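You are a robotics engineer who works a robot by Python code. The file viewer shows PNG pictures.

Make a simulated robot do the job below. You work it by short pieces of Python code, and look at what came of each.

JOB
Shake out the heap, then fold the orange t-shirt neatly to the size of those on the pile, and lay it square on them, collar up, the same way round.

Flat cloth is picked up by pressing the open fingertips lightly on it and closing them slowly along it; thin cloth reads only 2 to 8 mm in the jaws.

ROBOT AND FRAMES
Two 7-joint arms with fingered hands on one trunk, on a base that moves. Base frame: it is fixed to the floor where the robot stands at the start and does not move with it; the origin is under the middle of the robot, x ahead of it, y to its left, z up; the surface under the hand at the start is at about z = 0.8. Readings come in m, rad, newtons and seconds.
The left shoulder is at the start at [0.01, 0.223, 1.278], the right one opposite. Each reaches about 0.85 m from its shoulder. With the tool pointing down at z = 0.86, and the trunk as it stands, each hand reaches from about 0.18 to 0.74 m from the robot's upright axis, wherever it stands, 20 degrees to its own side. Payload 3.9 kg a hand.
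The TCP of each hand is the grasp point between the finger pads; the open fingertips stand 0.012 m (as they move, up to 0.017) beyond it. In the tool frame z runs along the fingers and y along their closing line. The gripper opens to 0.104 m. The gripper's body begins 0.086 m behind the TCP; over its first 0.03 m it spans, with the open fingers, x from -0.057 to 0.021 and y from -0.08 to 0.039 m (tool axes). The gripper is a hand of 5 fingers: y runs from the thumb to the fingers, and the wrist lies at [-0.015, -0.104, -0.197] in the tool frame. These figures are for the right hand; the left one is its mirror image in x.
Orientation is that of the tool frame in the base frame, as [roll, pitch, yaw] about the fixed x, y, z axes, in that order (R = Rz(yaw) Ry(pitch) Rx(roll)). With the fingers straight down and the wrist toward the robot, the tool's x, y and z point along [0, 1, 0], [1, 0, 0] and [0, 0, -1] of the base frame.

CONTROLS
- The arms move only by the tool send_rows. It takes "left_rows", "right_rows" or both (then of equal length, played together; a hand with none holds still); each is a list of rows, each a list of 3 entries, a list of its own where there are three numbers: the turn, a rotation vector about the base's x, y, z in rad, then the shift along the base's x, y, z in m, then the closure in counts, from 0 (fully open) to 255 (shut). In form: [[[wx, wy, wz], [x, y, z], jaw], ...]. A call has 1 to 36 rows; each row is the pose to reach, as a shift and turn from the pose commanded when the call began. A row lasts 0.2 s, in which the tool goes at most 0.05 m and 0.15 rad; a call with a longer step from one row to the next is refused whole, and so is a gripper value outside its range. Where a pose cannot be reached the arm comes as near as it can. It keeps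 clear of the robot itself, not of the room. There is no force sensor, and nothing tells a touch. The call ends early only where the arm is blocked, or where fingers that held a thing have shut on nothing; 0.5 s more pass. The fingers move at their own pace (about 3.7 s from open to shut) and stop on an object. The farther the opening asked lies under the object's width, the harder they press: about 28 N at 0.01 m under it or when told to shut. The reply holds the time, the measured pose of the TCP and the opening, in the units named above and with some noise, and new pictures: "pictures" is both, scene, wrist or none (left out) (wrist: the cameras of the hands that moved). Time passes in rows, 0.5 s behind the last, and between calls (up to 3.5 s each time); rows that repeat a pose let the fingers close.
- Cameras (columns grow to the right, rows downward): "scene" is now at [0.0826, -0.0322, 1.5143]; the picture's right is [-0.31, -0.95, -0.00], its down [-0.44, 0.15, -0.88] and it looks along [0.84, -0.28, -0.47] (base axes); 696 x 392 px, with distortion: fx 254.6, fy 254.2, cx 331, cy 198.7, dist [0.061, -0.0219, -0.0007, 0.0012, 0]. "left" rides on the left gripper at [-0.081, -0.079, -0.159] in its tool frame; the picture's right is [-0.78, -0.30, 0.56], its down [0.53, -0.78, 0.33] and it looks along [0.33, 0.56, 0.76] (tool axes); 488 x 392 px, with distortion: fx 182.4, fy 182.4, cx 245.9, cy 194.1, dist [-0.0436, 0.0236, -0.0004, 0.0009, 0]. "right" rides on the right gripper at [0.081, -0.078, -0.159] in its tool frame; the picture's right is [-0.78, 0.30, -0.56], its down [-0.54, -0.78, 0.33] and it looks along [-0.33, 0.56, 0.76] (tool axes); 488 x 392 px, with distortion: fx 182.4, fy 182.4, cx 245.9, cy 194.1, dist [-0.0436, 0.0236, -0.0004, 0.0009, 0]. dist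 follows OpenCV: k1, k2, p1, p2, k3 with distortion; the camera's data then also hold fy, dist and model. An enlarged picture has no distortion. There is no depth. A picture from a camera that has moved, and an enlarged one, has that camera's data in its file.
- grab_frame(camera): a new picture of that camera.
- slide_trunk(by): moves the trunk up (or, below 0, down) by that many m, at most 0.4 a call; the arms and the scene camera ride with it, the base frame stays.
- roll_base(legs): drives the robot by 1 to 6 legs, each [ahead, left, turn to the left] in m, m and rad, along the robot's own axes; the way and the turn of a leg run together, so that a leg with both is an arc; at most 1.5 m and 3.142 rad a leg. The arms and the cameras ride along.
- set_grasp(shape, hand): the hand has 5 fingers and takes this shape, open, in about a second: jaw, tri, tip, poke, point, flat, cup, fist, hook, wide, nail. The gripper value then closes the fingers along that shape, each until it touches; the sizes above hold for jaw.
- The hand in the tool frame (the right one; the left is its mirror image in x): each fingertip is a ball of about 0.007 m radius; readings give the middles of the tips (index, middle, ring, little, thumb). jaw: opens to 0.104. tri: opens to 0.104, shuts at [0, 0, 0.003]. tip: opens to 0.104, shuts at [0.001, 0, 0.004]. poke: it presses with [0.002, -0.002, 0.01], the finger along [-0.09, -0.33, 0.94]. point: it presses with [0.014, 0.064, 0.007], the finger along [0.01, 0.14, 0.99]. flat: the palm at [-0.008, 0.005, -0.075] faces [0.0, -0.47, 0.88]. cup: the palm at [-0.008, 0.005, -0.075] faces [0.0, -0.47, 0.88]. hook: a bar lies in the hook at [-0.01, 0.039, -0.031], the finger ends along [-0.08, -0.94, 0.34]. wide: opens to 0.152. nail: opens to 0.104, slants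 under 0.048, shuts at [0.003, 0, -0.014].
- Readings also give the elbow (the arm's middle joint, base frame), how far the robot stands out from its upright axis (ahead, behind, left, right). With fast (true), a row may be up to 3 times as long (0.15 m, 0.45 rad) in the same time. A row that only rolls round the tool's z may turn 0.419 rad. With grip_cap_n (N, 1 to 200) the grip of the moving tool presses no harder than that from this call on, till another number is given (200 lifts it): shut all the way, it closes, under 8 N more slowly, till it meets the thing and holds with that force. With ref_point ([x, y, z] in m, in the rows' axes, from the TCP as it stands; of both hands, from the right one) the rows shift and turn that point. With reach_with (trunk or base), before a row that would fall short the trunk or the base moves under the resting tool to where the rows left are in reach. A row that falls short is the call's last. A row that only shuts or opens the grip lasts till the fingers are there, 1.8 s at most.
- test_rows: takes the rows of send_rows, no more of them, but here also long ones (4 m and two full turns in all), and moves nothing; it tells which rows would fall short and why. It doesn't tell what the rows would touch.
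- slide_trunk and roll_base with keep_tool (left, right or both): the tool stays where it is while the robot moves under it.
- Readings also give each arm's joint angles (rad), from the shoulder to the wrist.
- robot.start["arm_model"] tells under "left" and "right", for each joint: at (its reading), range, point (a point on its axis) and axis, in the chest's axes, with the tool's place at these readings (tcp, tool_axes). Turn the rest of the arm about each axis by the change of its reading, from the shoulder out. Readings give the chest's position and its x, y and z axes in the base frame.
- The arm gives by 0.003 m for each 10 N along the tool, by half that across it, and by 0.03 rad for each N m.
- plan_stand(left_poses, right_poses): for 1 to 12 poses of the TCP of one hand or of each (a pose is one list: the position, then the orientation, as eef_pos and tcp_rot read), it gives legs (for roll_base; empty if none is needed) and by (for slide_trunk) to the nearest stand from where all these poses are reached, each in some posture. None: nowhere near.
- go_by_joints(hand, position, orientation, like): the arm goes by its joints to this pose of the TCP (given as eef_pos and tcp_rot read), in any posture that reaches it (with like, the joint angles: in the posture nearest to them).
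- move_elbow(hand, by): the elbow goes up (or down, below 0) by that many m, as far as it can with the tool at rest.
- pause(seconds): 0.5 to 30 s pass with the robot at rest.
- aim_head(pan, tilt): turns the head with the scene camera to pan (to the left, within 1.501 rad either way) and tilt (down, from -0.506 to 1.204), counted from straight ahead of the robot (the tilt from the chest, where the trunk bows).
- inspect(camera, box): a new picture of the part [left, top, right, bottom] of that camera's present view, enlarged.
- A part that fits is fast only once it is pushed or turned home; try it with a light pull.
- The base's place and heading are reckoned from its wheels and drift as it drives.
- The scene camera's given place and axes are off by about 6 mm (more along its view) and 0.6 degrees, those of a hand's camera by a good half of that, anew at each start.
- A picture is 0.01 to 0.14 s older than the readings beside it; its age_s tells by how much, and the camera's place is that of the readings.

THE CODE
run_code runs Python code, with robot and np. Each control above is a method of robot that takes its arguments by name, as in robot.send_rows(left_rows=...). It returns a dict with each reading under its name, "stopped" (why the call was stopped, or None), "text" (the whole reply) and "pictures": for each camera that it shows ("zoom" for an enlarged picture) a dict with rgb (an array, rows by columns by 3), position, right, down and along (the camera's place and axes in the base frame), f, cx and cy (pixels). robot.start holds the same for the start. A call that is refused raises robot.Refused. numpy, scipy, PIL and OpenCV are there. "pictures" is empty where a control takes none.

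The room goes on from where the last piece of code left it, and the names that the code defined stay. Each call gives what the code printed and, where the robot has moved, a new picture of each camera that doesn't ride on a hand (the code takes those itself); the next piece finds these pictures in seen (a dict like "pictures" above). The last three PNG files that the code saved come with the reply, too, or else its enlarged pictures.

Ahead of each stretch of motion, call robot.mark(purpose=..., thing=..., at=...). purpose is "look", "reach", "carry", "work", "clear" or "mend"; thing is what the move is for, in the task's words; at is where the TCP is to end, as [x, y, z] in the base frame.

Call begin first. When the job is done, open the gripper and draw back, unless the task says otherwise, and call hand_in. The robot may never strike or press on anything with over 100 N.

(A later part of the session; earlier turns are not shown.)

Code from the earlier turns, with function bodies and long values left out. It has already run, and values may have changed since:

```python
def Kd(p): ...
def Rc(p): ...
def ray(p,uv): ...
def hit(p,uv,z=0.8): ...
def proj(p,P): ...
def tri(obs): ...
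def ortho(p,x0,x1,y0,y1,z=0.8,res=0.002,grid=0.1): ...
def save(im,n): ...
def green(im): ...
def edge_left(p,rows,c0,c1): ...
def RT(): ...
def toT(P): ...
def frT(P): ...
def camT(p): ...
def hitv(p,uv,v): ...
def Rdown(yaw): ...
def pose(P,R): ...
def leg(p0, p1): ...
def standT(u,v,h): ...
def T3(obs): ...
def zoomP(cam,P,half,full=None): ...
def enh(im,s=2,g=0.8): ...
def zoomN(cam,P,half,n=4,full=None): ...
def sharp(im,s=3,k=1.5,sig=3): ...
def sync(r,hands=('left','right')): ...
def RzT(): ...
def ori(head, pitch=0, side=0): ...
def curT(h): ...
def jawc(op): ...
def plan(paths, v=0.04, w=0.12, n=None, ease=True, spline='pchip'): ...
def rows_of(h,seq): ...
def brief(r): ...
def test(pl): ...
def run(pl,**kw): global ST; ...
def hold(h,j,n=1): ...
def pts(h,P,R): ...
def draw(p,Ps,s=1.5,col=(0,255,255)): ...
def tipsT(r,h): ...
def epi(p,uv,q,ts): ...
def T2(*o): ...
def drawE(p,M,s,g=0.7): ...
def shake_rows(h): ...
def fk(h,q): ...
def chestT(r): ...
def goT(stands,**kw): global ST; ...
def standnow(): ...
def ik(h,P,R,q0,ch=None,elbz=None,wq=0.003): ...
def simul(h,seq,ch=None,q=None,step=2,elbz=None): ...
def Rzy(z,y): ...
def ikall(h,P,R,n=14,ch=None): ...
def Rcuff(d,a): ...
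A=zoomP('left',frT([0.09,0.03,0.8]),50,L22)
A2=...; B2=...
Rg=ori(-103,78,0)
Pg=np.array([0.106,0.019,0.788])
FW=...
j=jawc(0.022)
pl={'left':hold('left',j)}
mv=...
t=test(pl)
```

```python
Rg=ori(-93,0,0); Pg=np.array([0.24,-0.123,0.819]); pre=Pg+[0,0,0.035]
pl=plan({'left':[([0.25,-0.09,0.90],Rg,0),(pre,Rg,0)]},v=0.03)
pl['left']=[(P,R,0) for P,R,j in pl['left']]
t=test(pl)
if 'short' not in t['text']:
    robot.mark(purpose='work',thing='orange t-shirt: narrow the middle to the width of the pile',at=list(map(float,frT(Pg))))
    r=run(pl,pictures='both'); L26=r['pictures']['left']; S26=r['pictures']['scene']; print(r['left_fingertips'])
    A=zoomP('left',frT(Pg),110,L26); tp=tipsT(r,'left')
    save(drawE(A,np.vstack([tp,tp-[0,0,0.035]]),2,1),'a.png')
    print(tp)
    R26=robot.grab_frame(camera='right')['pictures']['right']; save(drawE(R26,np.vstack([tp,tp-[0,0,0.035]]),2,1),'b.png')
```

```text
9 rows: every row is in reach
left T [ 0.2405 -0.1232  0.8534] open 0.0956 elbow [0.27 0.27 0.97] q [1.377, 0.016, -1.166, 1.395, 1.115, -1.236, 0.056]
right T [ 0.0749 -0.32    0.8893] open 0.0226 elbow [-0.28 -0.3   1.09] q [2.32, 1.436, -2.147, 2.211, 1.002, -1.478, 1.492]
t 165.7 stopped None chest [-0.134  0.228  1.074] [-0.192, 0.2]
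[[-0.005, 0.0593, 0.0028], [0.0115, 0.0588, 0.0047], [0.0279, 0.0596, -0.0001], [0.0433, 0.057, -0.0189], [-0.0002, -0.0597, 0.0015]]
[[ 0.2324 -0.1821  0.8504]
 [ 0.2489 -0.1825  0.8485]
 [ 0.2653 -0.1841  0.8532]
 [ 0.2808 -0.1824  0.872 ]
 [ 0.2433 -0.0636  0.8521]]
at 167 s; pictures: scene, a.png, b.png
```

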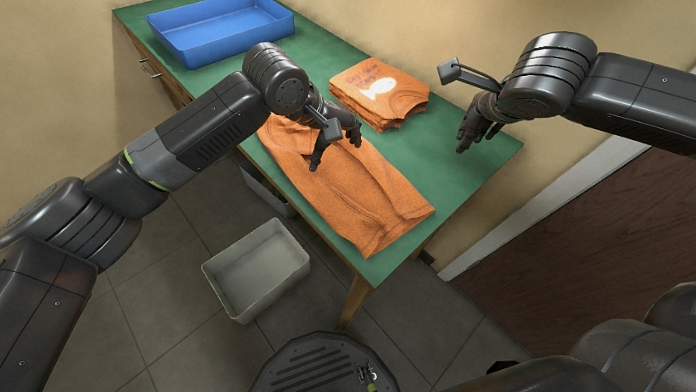

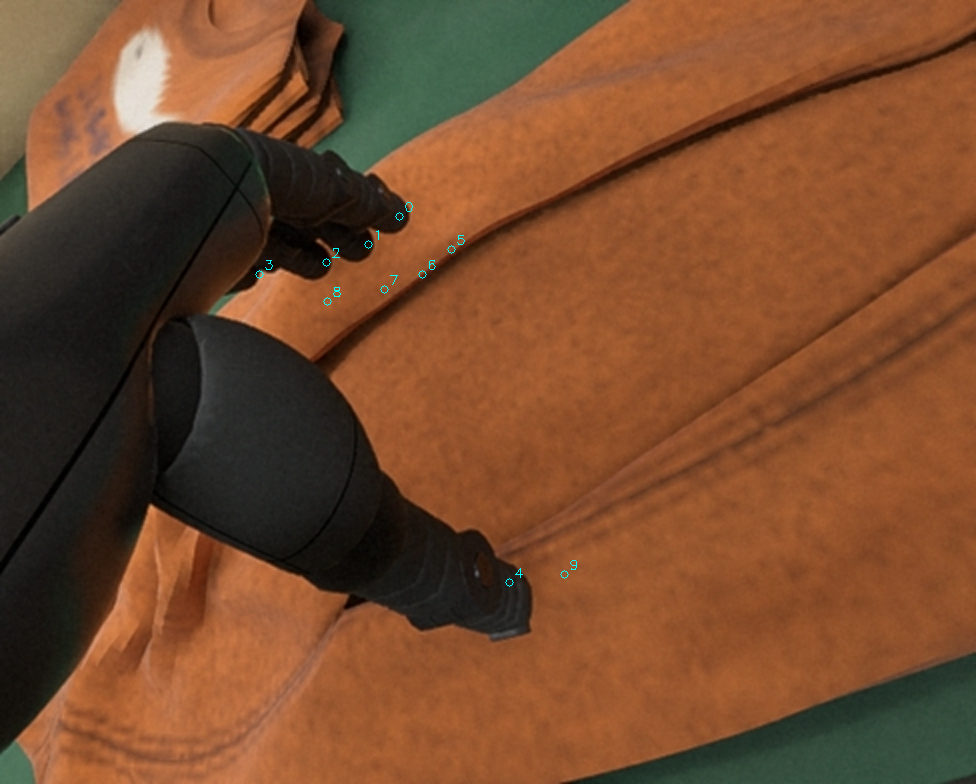

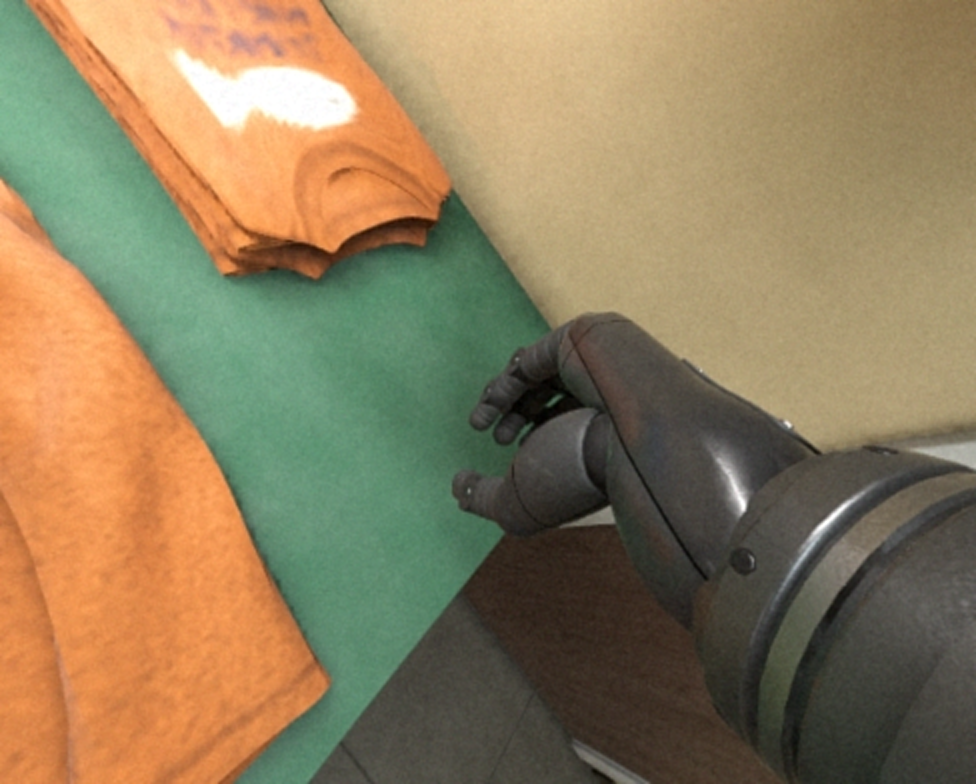

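```python
Rg=ori(-93,1,0); Pg=np.array([0.24,-0.127,0.8165])
pl=plan({'left':[(Pg,Rg,0)]},v=0.014)
pl['left']+=[(Pg,Rg,j) for j in np.linspace(0,jawc(0.052),9)[1:]]
r=run(pl,pictures='both'); L27=r['pictures']['left']; S27=r['pictures']['scene']; print(r['left_fingertips'])
save(np.hstack([ortho(camT(p),-0.05,0.6,-0.4,0.1,z=0.808,res=0.001,grid=0.05) for p in (S27,L27)]),'a.png')
save(enh(L27['rgb'],2,1),'b.png')
```

```text
!!  stopped in row 12 (left hand): the held thing left the tool; the commanded pose is now the measured one
time: 172.7
left_eef_pos: [0.5549, -0.2327, 0.8166]
left_tcp_rot: [3.124, 0.0, -0.384]
left_opening: 0.0545
left_shape: jaw
left_fingertips: [[-0.0063, 0.0351, 0.0049], [0.0103, 0.0365, 0.0043], [0.0285, 0.0361, 0.0004], [0.0419, 0.035, -0.0096], [0.0001, -0.0352, 0.0029]]
left_joint angles: [1.307, 0.021, -1.192, 1.382, 1.065, -1.159, 0.033]
left_elbow: [0.713, 0.141, 0.947]
right_eef_pos: [0.3355, -0.3608, 0.8893]
right_tcp_rot: [-3.14, -0.002, 0.101]
right_opening: 0.0226
right_shape: jaw
right_fingertips: [[0.0058, 0.0187, 0.0038], [-0.0117, 0.0186, 0.0038], [-0.0266, 0.0178, 0.0], [-0.0426, 0.0204, -0.0116], [0.0001, -0.0192, 0.0032]]
right_joint angles: [2.32, 1.436, -2.147, 2.211, 1.002, -1.478, 1.492]
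right_elbow: [0.008, -0.23, 1.095]
left joints allow a turn about the tool's z of: [1.047, -1.745]
trunk travel left (down, up): [-0.192, 0.2]
robot x, y, heading: [0.3118, 0.2355, -0.767]
stands out: [0.57, 0.42, 0.28, 0.62]
chest position: [0.3182, 0.2253, 1.0744]
chest axes: [[0.7117, -0.6876, -0.1441], [0.6951, 0.7189, 0.0023], [0.102, -0.1018, 0.9896]]
head pan, tilt: [-0.281, 0.85]
stopped in row 12 (left hand): the held thing left the tool; the commanded pose is now the measured one
left T [ 0.2399 -0.1269  0.8166] open 0.0545 elbow [0.27 0.28 0.95] q [1.307, 0.021, -1.192, 1.382, 1.065, -1.159, 0.033]
right T [ 0.0749 -0.32    0.8893] open 0.0226 elbow [-0.28 -0.3   1.09] q [2.32, 1.436, -2.147, 2.211, 1.002, -1.478, 1.492]
t 172.7 stopped stopped in row 12 (left hand): the held thing left the tool; the commanded pose is now the measured one chest [-0.134  0.228  1.074] [-0.192, 0.2]
[[-0.0063, 0.0351, 0.0049], [0.0103, 0.0365, 0.0043], [0.0285, 0.0361, 0.0004], [0.0419, 0.035, -0.0096], [0.0001, -0.0352, 0.0029]]
at 173 s; pictures: scene, a.png, b.png
```

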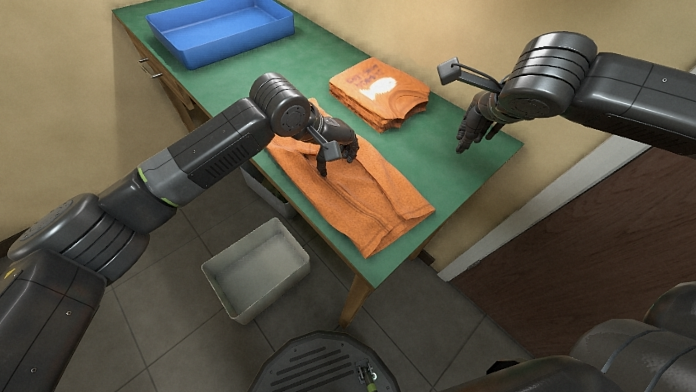

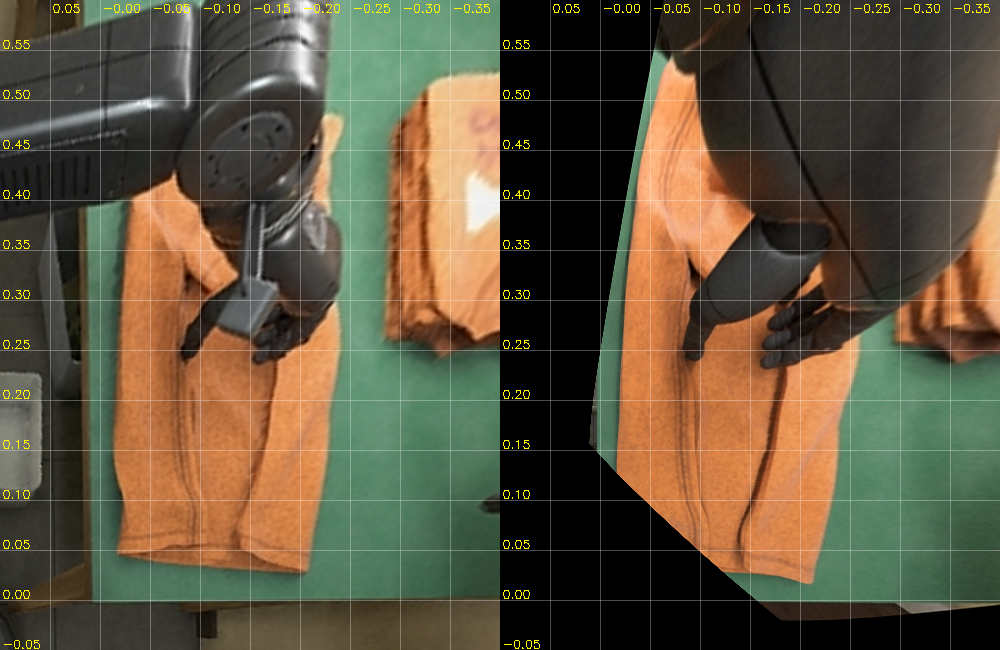

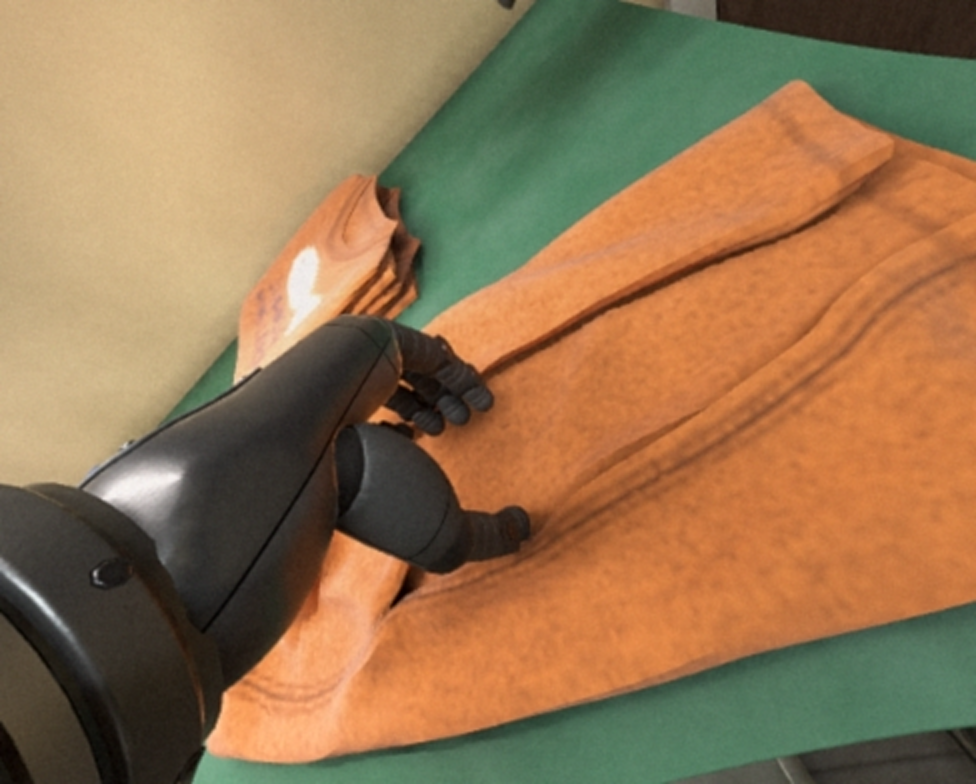

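```python
robot.mark(purpose='mend',thing='orange t-shirt: narrow the middle to the width of the pile',at=list(map(float,frT([0.24,-0.13,0.8135]))))
Rg=ori(-93,1,0); Pg=np.array([0.24,-0.131,0.8135]); up=np.array([0,0,1.])
j0=jawc(0.052)
seq=[(Pg+0.015*up+[0,0.003,0],Rg,j0),(Pg+0.03*up,Rg,j0),(Pg+0.03*up,Rg,0),(Pg+0.018*up,Rg,0),(Pg+0.006*up,Rg,0),(Pg,Rg,0),(Pg,Rg,0)]
seq+=[(Pg,Rg,j) for j in np.linspace(0,jawc(0.078),6)[1:]]
r=run({'left':seq},pictures='both'); L28=r['pictures']['left']; S28=r['pictures']['scene']; print(r['left_fingertips'])
save(np.hstack([ortho(camT(p),-0.05,0.6,-0.4,0.1,z=0.808,res=0.001,grid=0.05) for p in (S28,L28)]),'a.png')
A=zoomP('left',frT(Pg),110,L28); save(enh(A['rgb'],2,1),'b.png')
```

```text
left T [ 0.2401 -0.1308  0.8138] open 0.0347 elbow [0.26 0.27 0.94] q [1.304, 0.007, -1.19, 1.36, 1.059, -1.157, 0.023]
right T [ 0.0748 -0.32    0.8894] open 0.0226 elbow [-0.28 -0.3   1.09] q [2.32, 1.436, -2.147, 2.21, 1.002, -1.478, 1.492]
t 177.5 stopped None chest [-0.134  0.228  1.074] [-0.192, 0.2]
[[-0.0065, 0.018, 0.0034], [0.0119, 0.0249, 0.0031], [0.0274, 0.0217, 0.001], [0.0429, 0.0235, -0.0121], [-0.0003, -0.02, 0.0021]]
at 178 s; pictures: scene, a.png, b.png
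```

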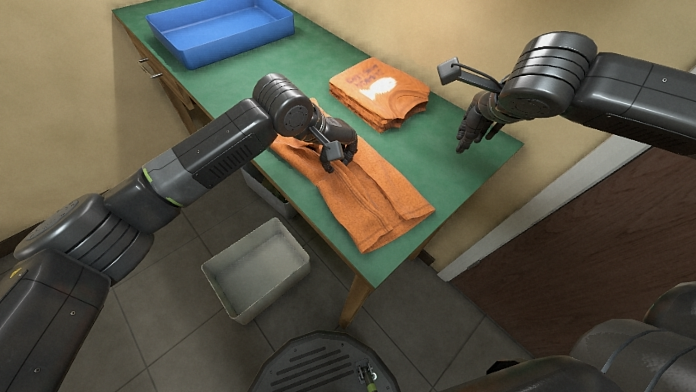

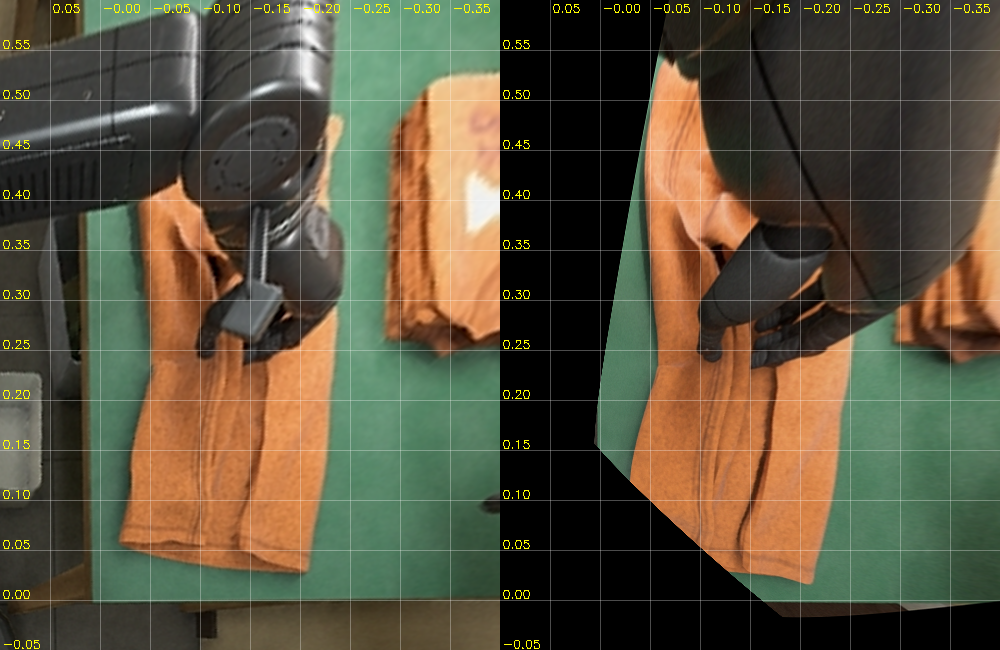

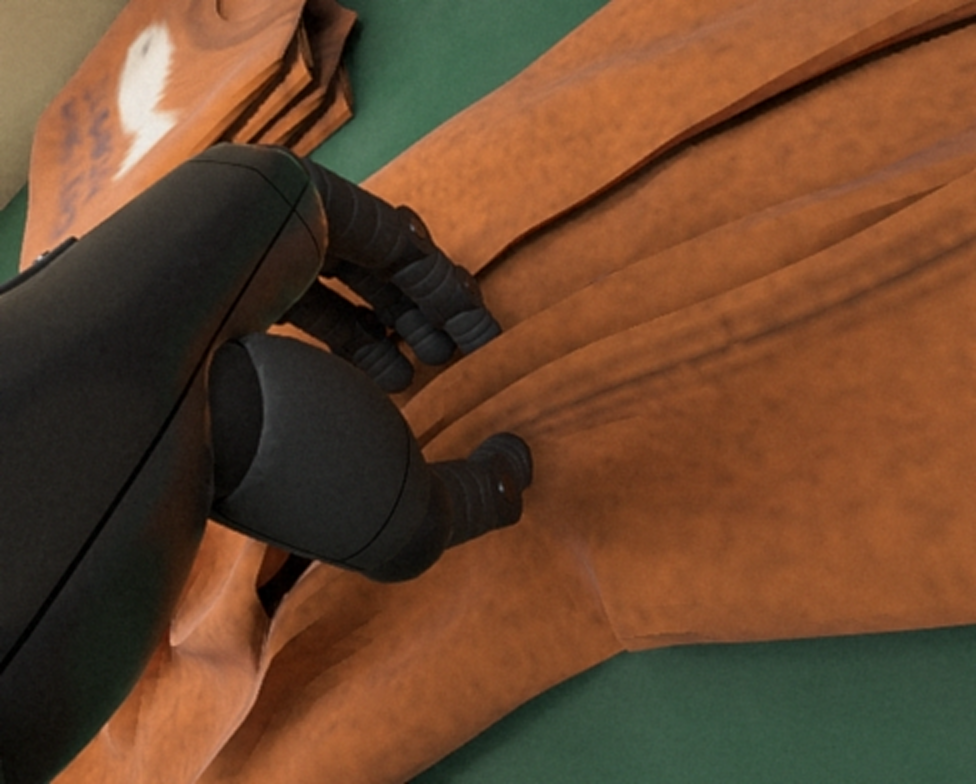

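```python
robot.mark(purpose='clear',thing='orange t-shirt',at=list(map(float,frT([0.36,0.04,0.93]))))
pl=plan({'left':[([0.24,-0.128,0.85],None,None),([0.28,-0.07,0.91],None,None),([0.36,0.04,0.93],ori(-70,10,0),None)]},v=0.035)
pl['left']=[(P,R,jawc(0.09)) for P,R,j in pl['left']]
r=run(pl,pictures='both'); L29=r['pictures']['left']; S29=r['pictures']['scene']
save(np.hstack([ortho(camT(p),-0.05,0.6,-0.4,0.1,z=0.808,res=0.001,grid=0.05) for p in (S29,L29)]),'a.png')
B=zoomP('scene',frT([0.27,-0.13,0.82]),100,S29); save(enh(B['rgb'],1.8,1.1),'b.png')
```

```text
left T [0.3597 0.0398 0.9308] open 0.0897 elbow [0.31 0.44 0.97] q [1.316, 0.541, -0.916, 1.852, 1.07, -1.288, 0.312]
right T [ 0.0748 -0.3202  0.8892] open 0.0226 elbow [-0.28 -0.3   1.09] q [2.323, 1.442, -2.145, 2.21, 1.004, -1.478, 1.487]
t 180.1 stopped None chest [-0.133  0.229  1.073] [-0.192, 0.2]
at 180 s; pictures: scene, a.png, b.png
```

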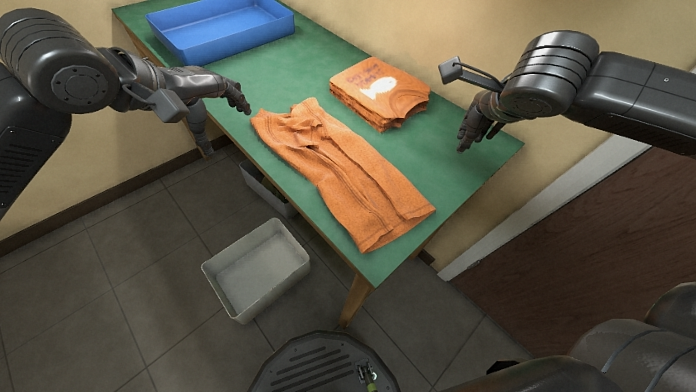

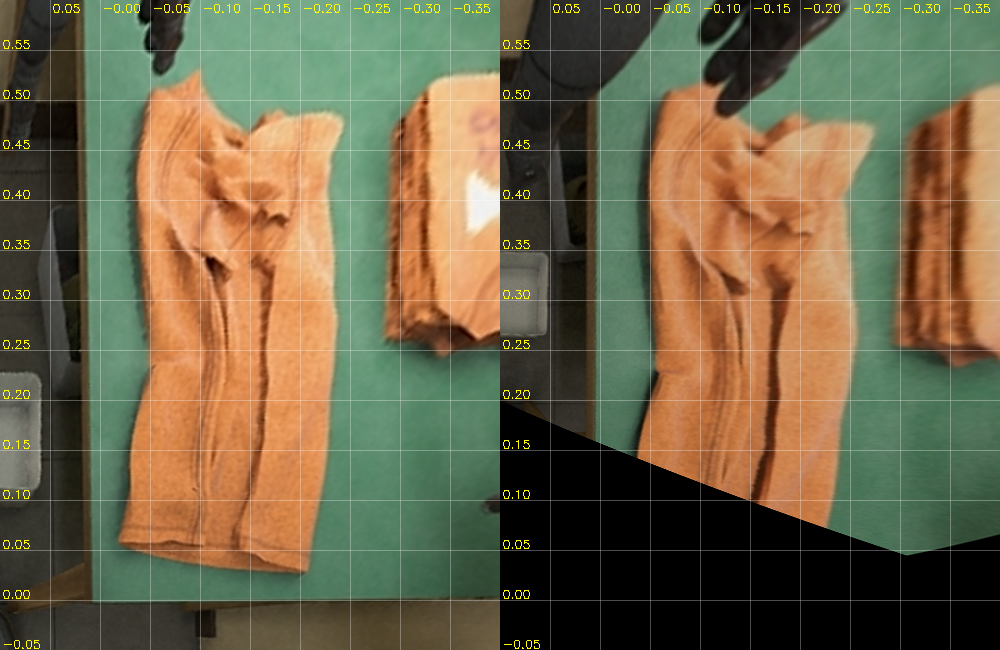

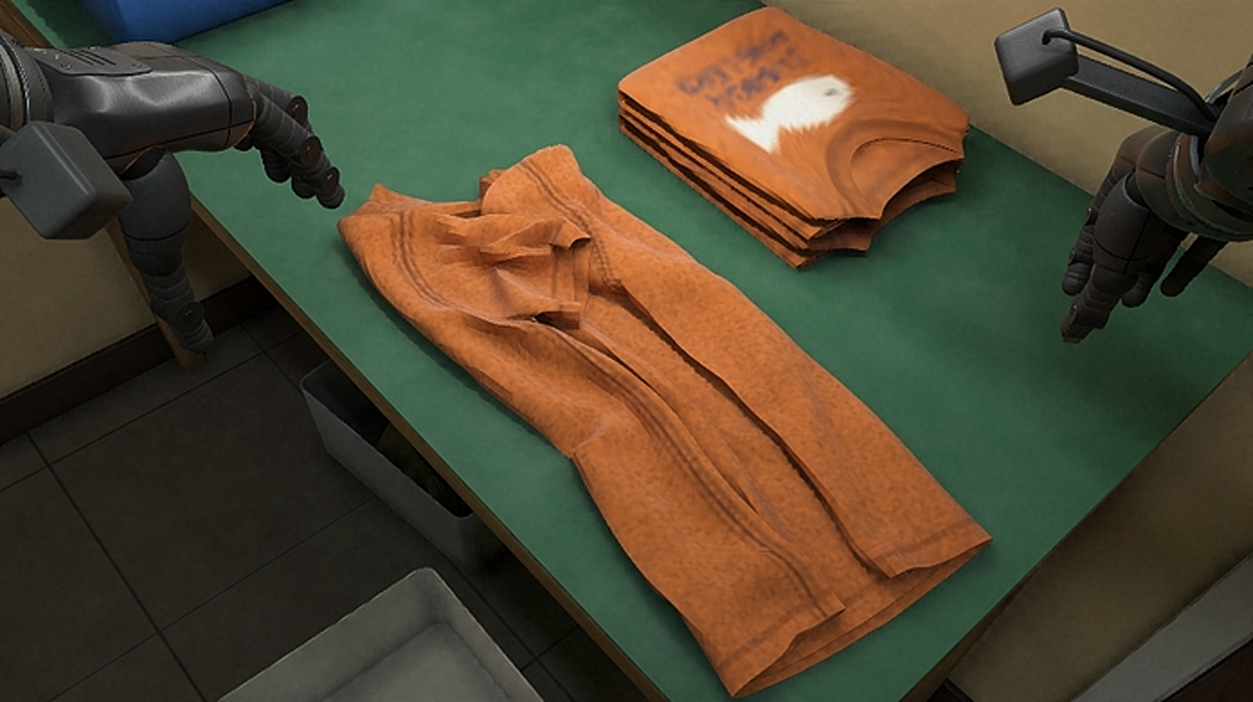

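```python
Rg=ori(-90,10,0); Pg=np.array([0.255,-0.102,0.822]); pre=Pg+[0,0.005,0.05]
pl=plan({'left':[(pre,Rg,jawc(0.03))]},v=0.035)
pl['left']=[(P,R,jawc(0.03)) for P,R,j in pl['left']]
robot.mark(purpose='mend',thing='left flap of the orange t-shirt',at=list(map(float,frT(Pg))))
r=run(pl,pictures='both'); L30=r['pictures']['left']; S30=r['pictures']['scene']
A=zoomN('left',frT(Pg),75,2,L30); tp=tipsT(r,'left')
q=dict(A); q['rgb']=sharp(A['rgb'],1,0.8,3); save(draw(q,np.vstack([Pg,tp[[0,4]]+Pg-pre]),2),'a.png')
B=zoomN('scene',frT(Pg),35,2,S30); q=dict(B); q['rgb']=sharp(B['rgb'],1,0.8,3); save(draw(q,np.vstack([Pg,tp[[0,4]]+Pg-pre]),1.5),'b.png')
```

```text
left T [ 0.2543 -0.0971  0.8716] open 0.03 elbow [0.28 0.33 0.94] q [1.29, 0.176, -1.094, 1.616, 1.049, -1.134, 0.117]
right T [ 0.0749 -0.3198  0.8894] open 0.0226 elbow [-0.28 -0.3   1.09] q [2.32, 1.436, -2.149, 2.21, 1.002, -1.477, 1.492]
t 181.9 stopped None chest [-0.134  0.228  1.075] [-0.192, 0.2]
at 182 s; pictures: scene, a.png, b.png
```

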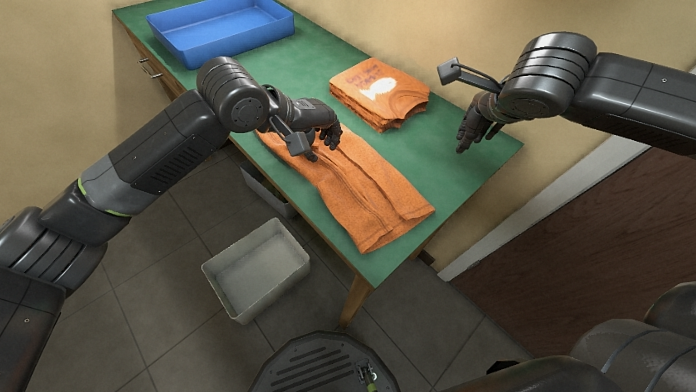

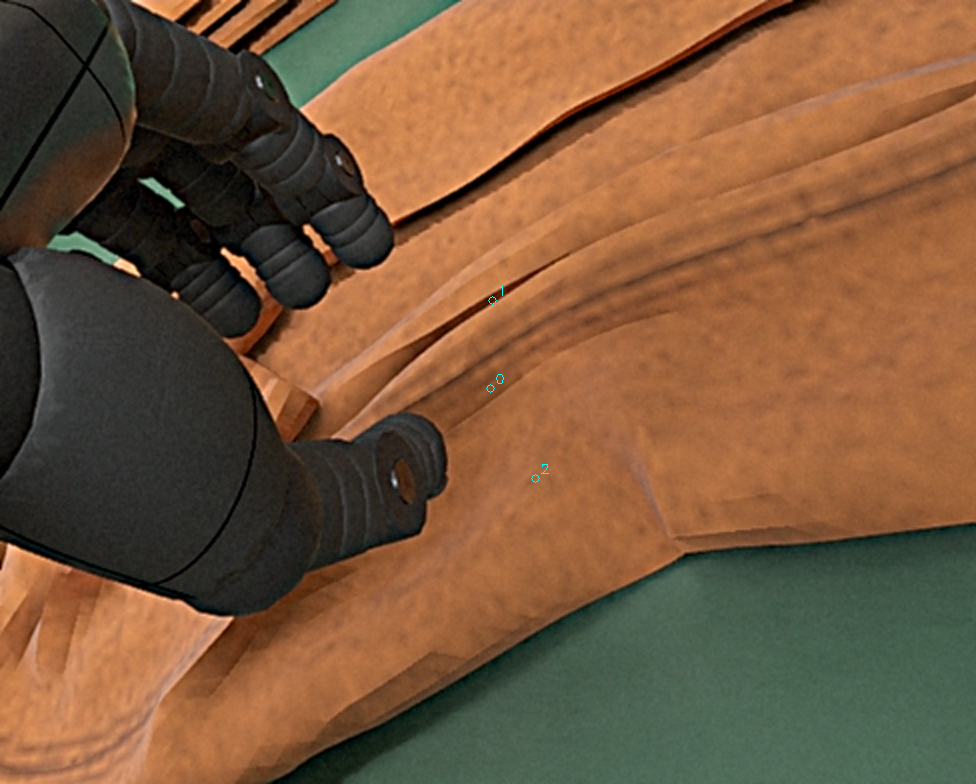

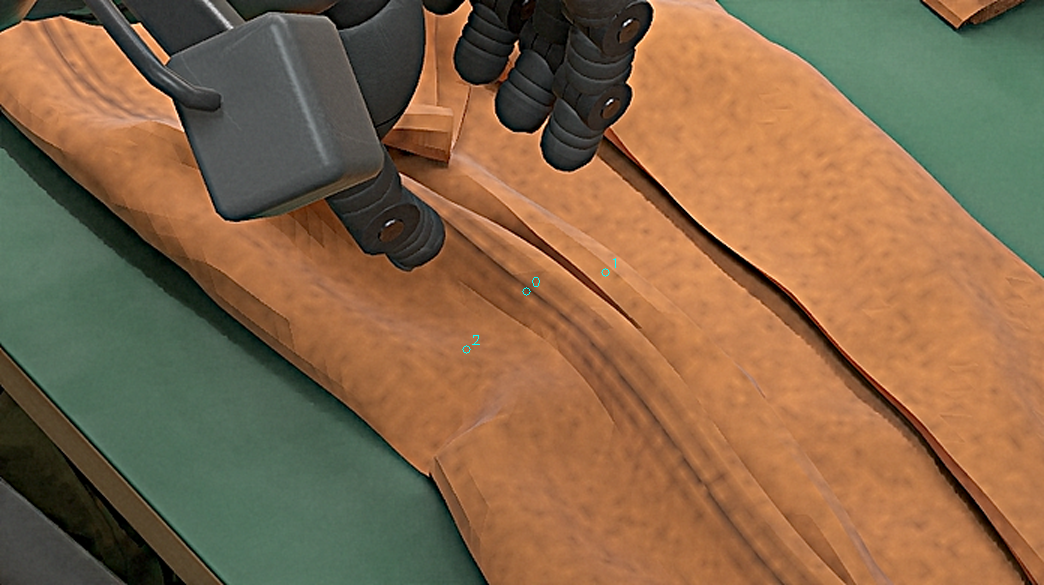

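```python
Rg=ori(-90,6,0); Pg=np.array([0.255,-0.105,0.8205])
pl=plan({'left':[(Pg,Rg,jawc(0.024))]},v=0.016); pl['left']+=[(Pg,Rg,255)]
r=run(pl,pictures='wrist'); A=zoomP('left',frT(Pg),75,r['pictures']['left']); save(sharp(A['rgb'],2,0.5,3),'a.png')
pl=plan({'left':[(Pg+[0,-0.012,0.012],None,None),(Pg+[0,-0.03,0.008],None,None)]},v=0.01)
r=run(pl,pictures='both'); L31=r['pictures']['left']; S31=r['pictures']['scene']
A=zoomP('left',frT(Pg),100,L31); save(sharp(A['rgb'],2,0.5,3),'b.png')
save(np.hstack([ortho(camT(p),-0.05,0.6,-0.4,0.1,z=0.808,res=0.001,grid=0.05) for p in (S31,L31)]),'c.png')
```

```text
left T [ 0.2548 -0.1052  0.8205] open 0.0 elbow [0.27 0.31 0.93] q [1.246, 0.133, -1.15, 1.517, 1.016, -1.108, 0.075]
right T [ 0.0747 -0.3199  0.8893] open 0.0226 elbow [-0.28 -0.3   1.09] q [2.32, 1.436, -2.149, 2.21, 1.002, -1.477, 1.492]
t 185.3 stopped None chest [-0.134  0.228  1.075] [-0.192, 0.2]
left T [ 0.255  -0.135   0.8289] open 0.0 elbow [0.27 0.29 0.94] q [1.285, 0.042, -1.147, 1.396, 1.023, -1.101, 0.049]
right T [ 0.0748 -0.3199  0.8894] open 0.0226 elbow [-0.28 -0.3   1.09] q [2.32, 1.436, -2.149, 2.211, 1.002, -1.477, 1.492]
t 187.2 stopped None chest [-0.134  0.228  1.075] [-0.192, 0.2]
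at 187 s; pictures: scene, a.png, b.png, c.png
```

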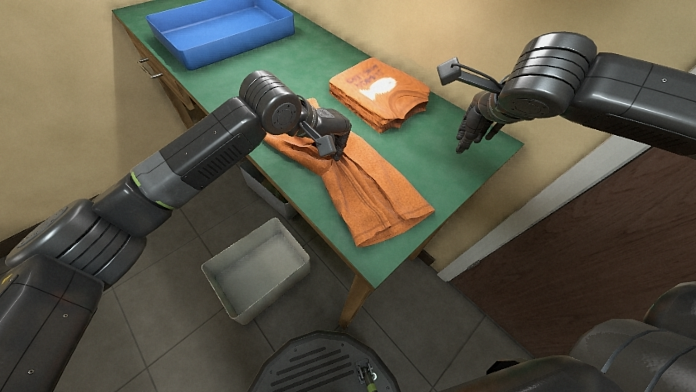

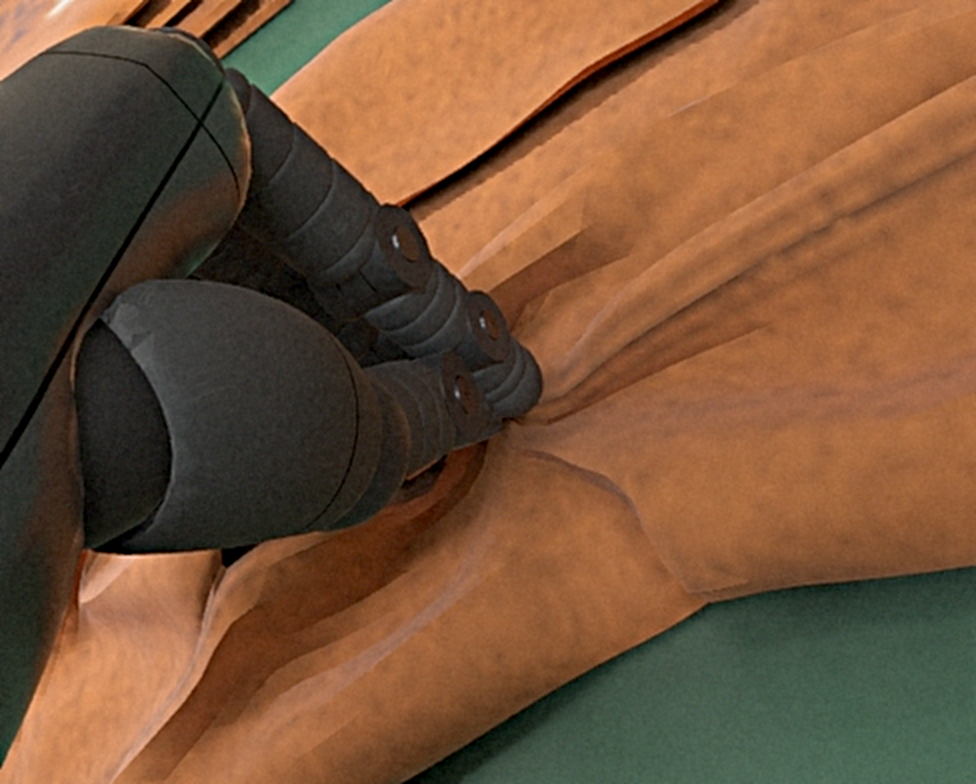

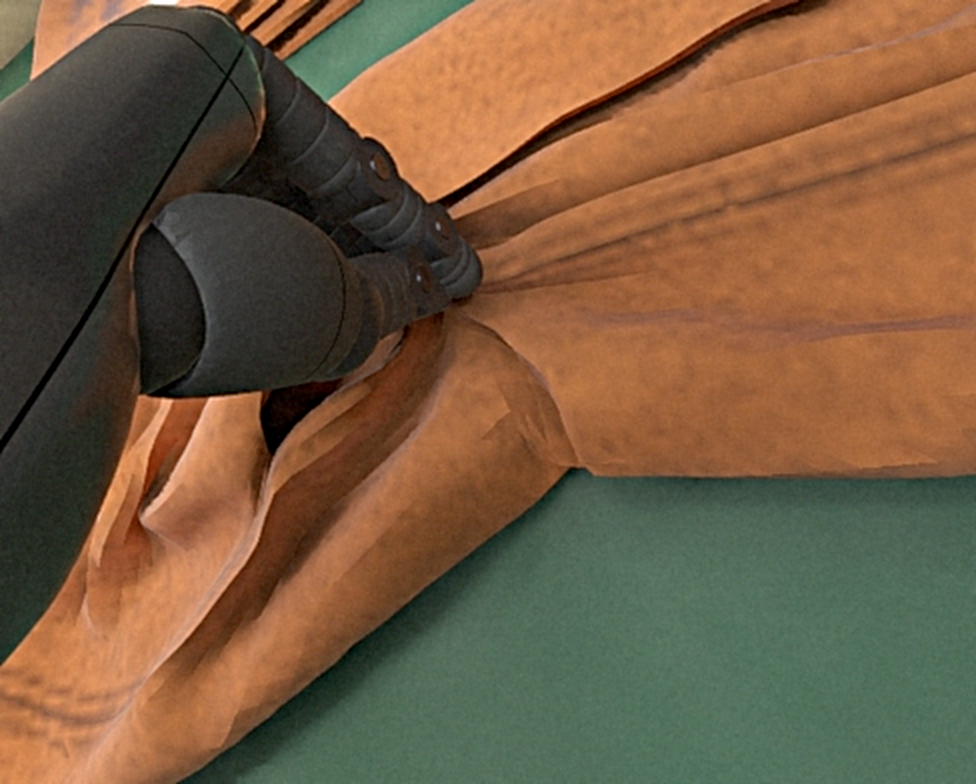

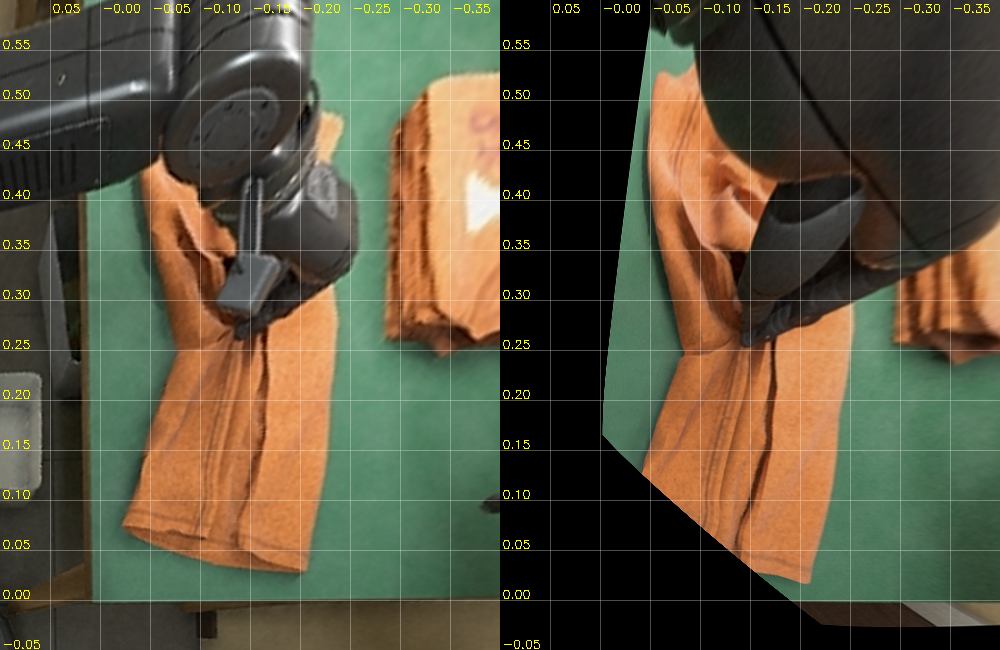

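```python
robot.mark(purpose='mend',thing='left flap of the orange t-shirt',at=list(map(float,frT([0.25,-0.045,0.862]))))
pl=plan({'left':[([0.253,-0.11,0.852],None,None),([0.25,-0.07,0.862],ori(-90,15,0),None),([0.25,-0.045,0.862],ori(-90,20,0),None)]},v=0.015)
r=run(pl,pictures='both'); L32=r['pictures']['left']; S32=r['pictures']['scene']
A=zoomP('left',frT([0.25,-0.05,0.84]),120,L32); save(sharp(A['rgb'],2,0.5,3),'a.png')
B=zoomP('scene',frT([0.22,-0.10,0.82]),80,S32); save(enh(B['rgb'],1.8,1.1),'b.png')
save(np.hstack([ortho(camT(p),-0.05,0.6,-0.4,0.1,z=0.808,res=0.001,grid=0.05) for p in (S32,L32)]),'c.png')
```

```text
left T [ 0.2502 -0.045   0.862 ] open 0.0 elbow [0.28 0.41 0.9 ] q [1.121, 0.391, -1.042, 1.887, 0.979, -0.976, 0.129]
right T [ 0.0748 -0.3199  0.8893] open 0.0226 elbow [-0.28 -0.3   1.09] q [2.318, 1.438, -2.149, 2.208, 1.0, -1.475, 1.491]
t 189.3 stopped None chest [-0.134  0.229  1.075] [-0.192, 0.2]
at 189 s; pictures: scene, a.png, b.png, c.png
```

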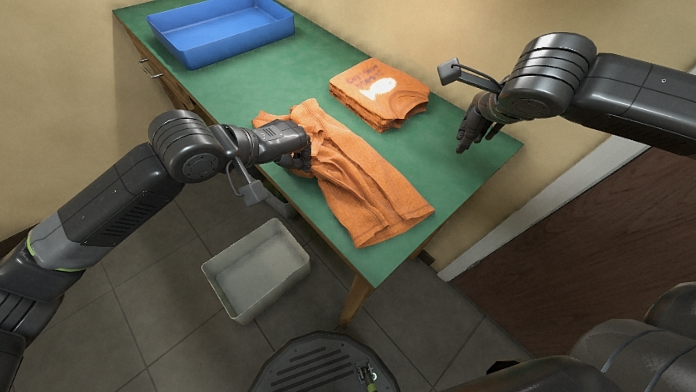

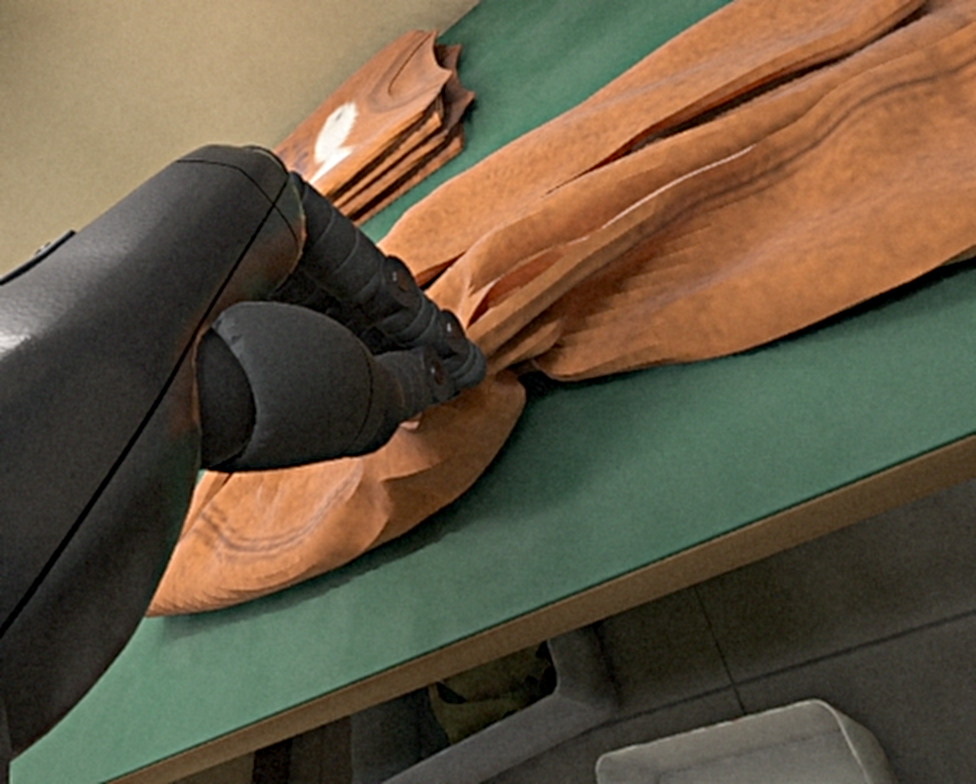

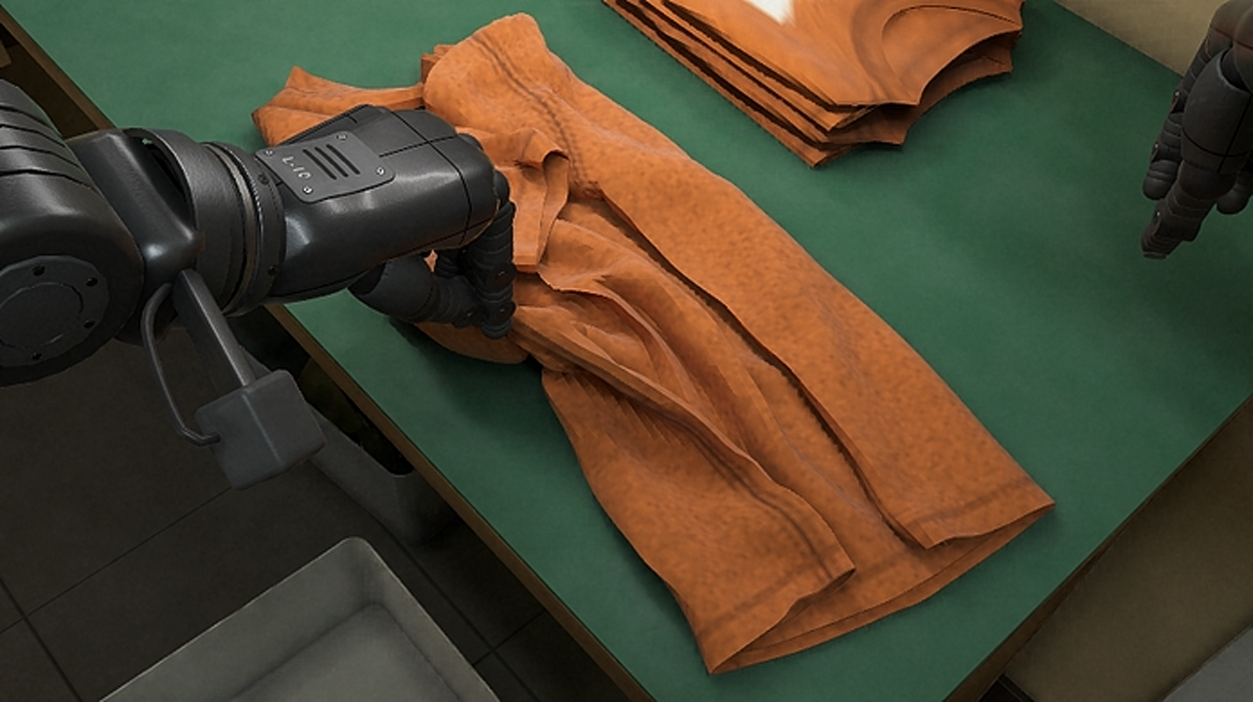

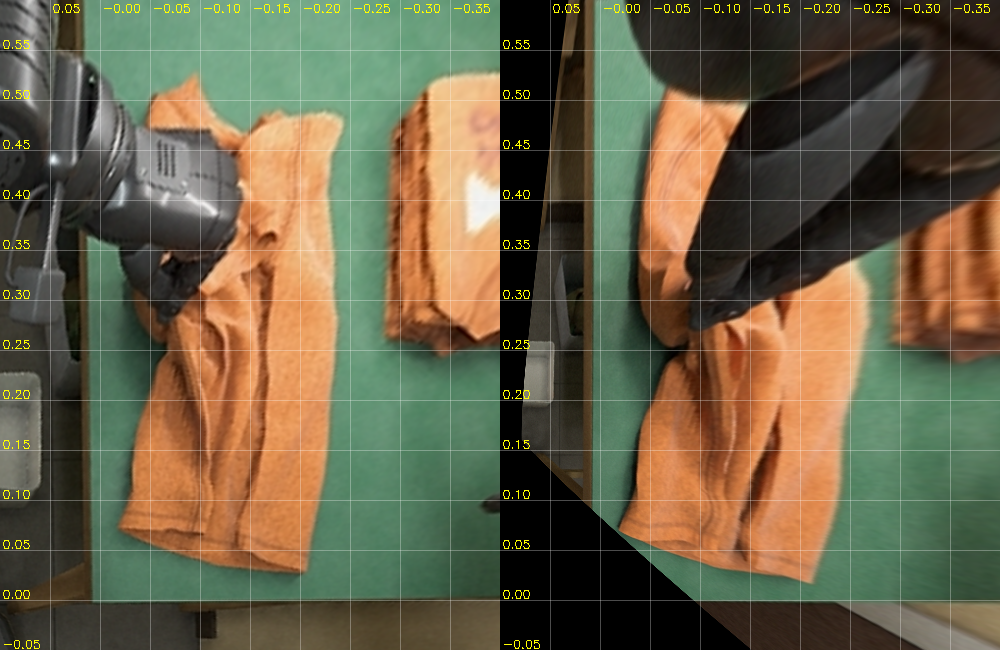

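```python
robot.mark(purpose='mend',thing='open the left flap of the orange t-shirt again',at=list(map(float,frT([0.245,0.025,0.835]))))
pl=plan({'left':[([0.248,-0.01,0.855],ori(-90,28,0),None),([0.246,0.02,0.84],ori(-90,35,0),None)]},v=0.015)
r=run(pl,pictures='both'); L33=r['pictures']['left']; S33=r['pictures']['scene']
A=zoomP('left',frT([0.25,-0.02,0.83]),130,L33); save(sharp(A['rgb'],2,0.5,3),'a.png')
B=zoomP('scene',frT([0.22,-0.10,0.82]),90,S33); save(enh(B['rgb'],1.8,1.1),'b.png')
save(np.hstack([ortho(camT(p),-0.05,0.6,-0.4,0.1,z=0.808,res=0.001,grid=0.05) for p in (S33,L33)]),'c.png')
```

```text
left T [0.2461 0.02   0.8403] open 0.0 elbow [0.24 0.51 0.87] q [0.841, 0.668, -0.969, 2.08, 1.002, -0.59, -0.023]
right T [ 0.0746 -0.3199  0.8894] open 0.0226 elbow [-0.28 -0.3   1.09] q [2.318, 1.438, -2.15, 2.206, 1.0, -1.473, 1.489]
t 191.1 stopped None chest [-0.134  0.229  1.075] [-0.192, 0.2]
at 191 s; pictures: scene, a.png, b.png, c.png
```

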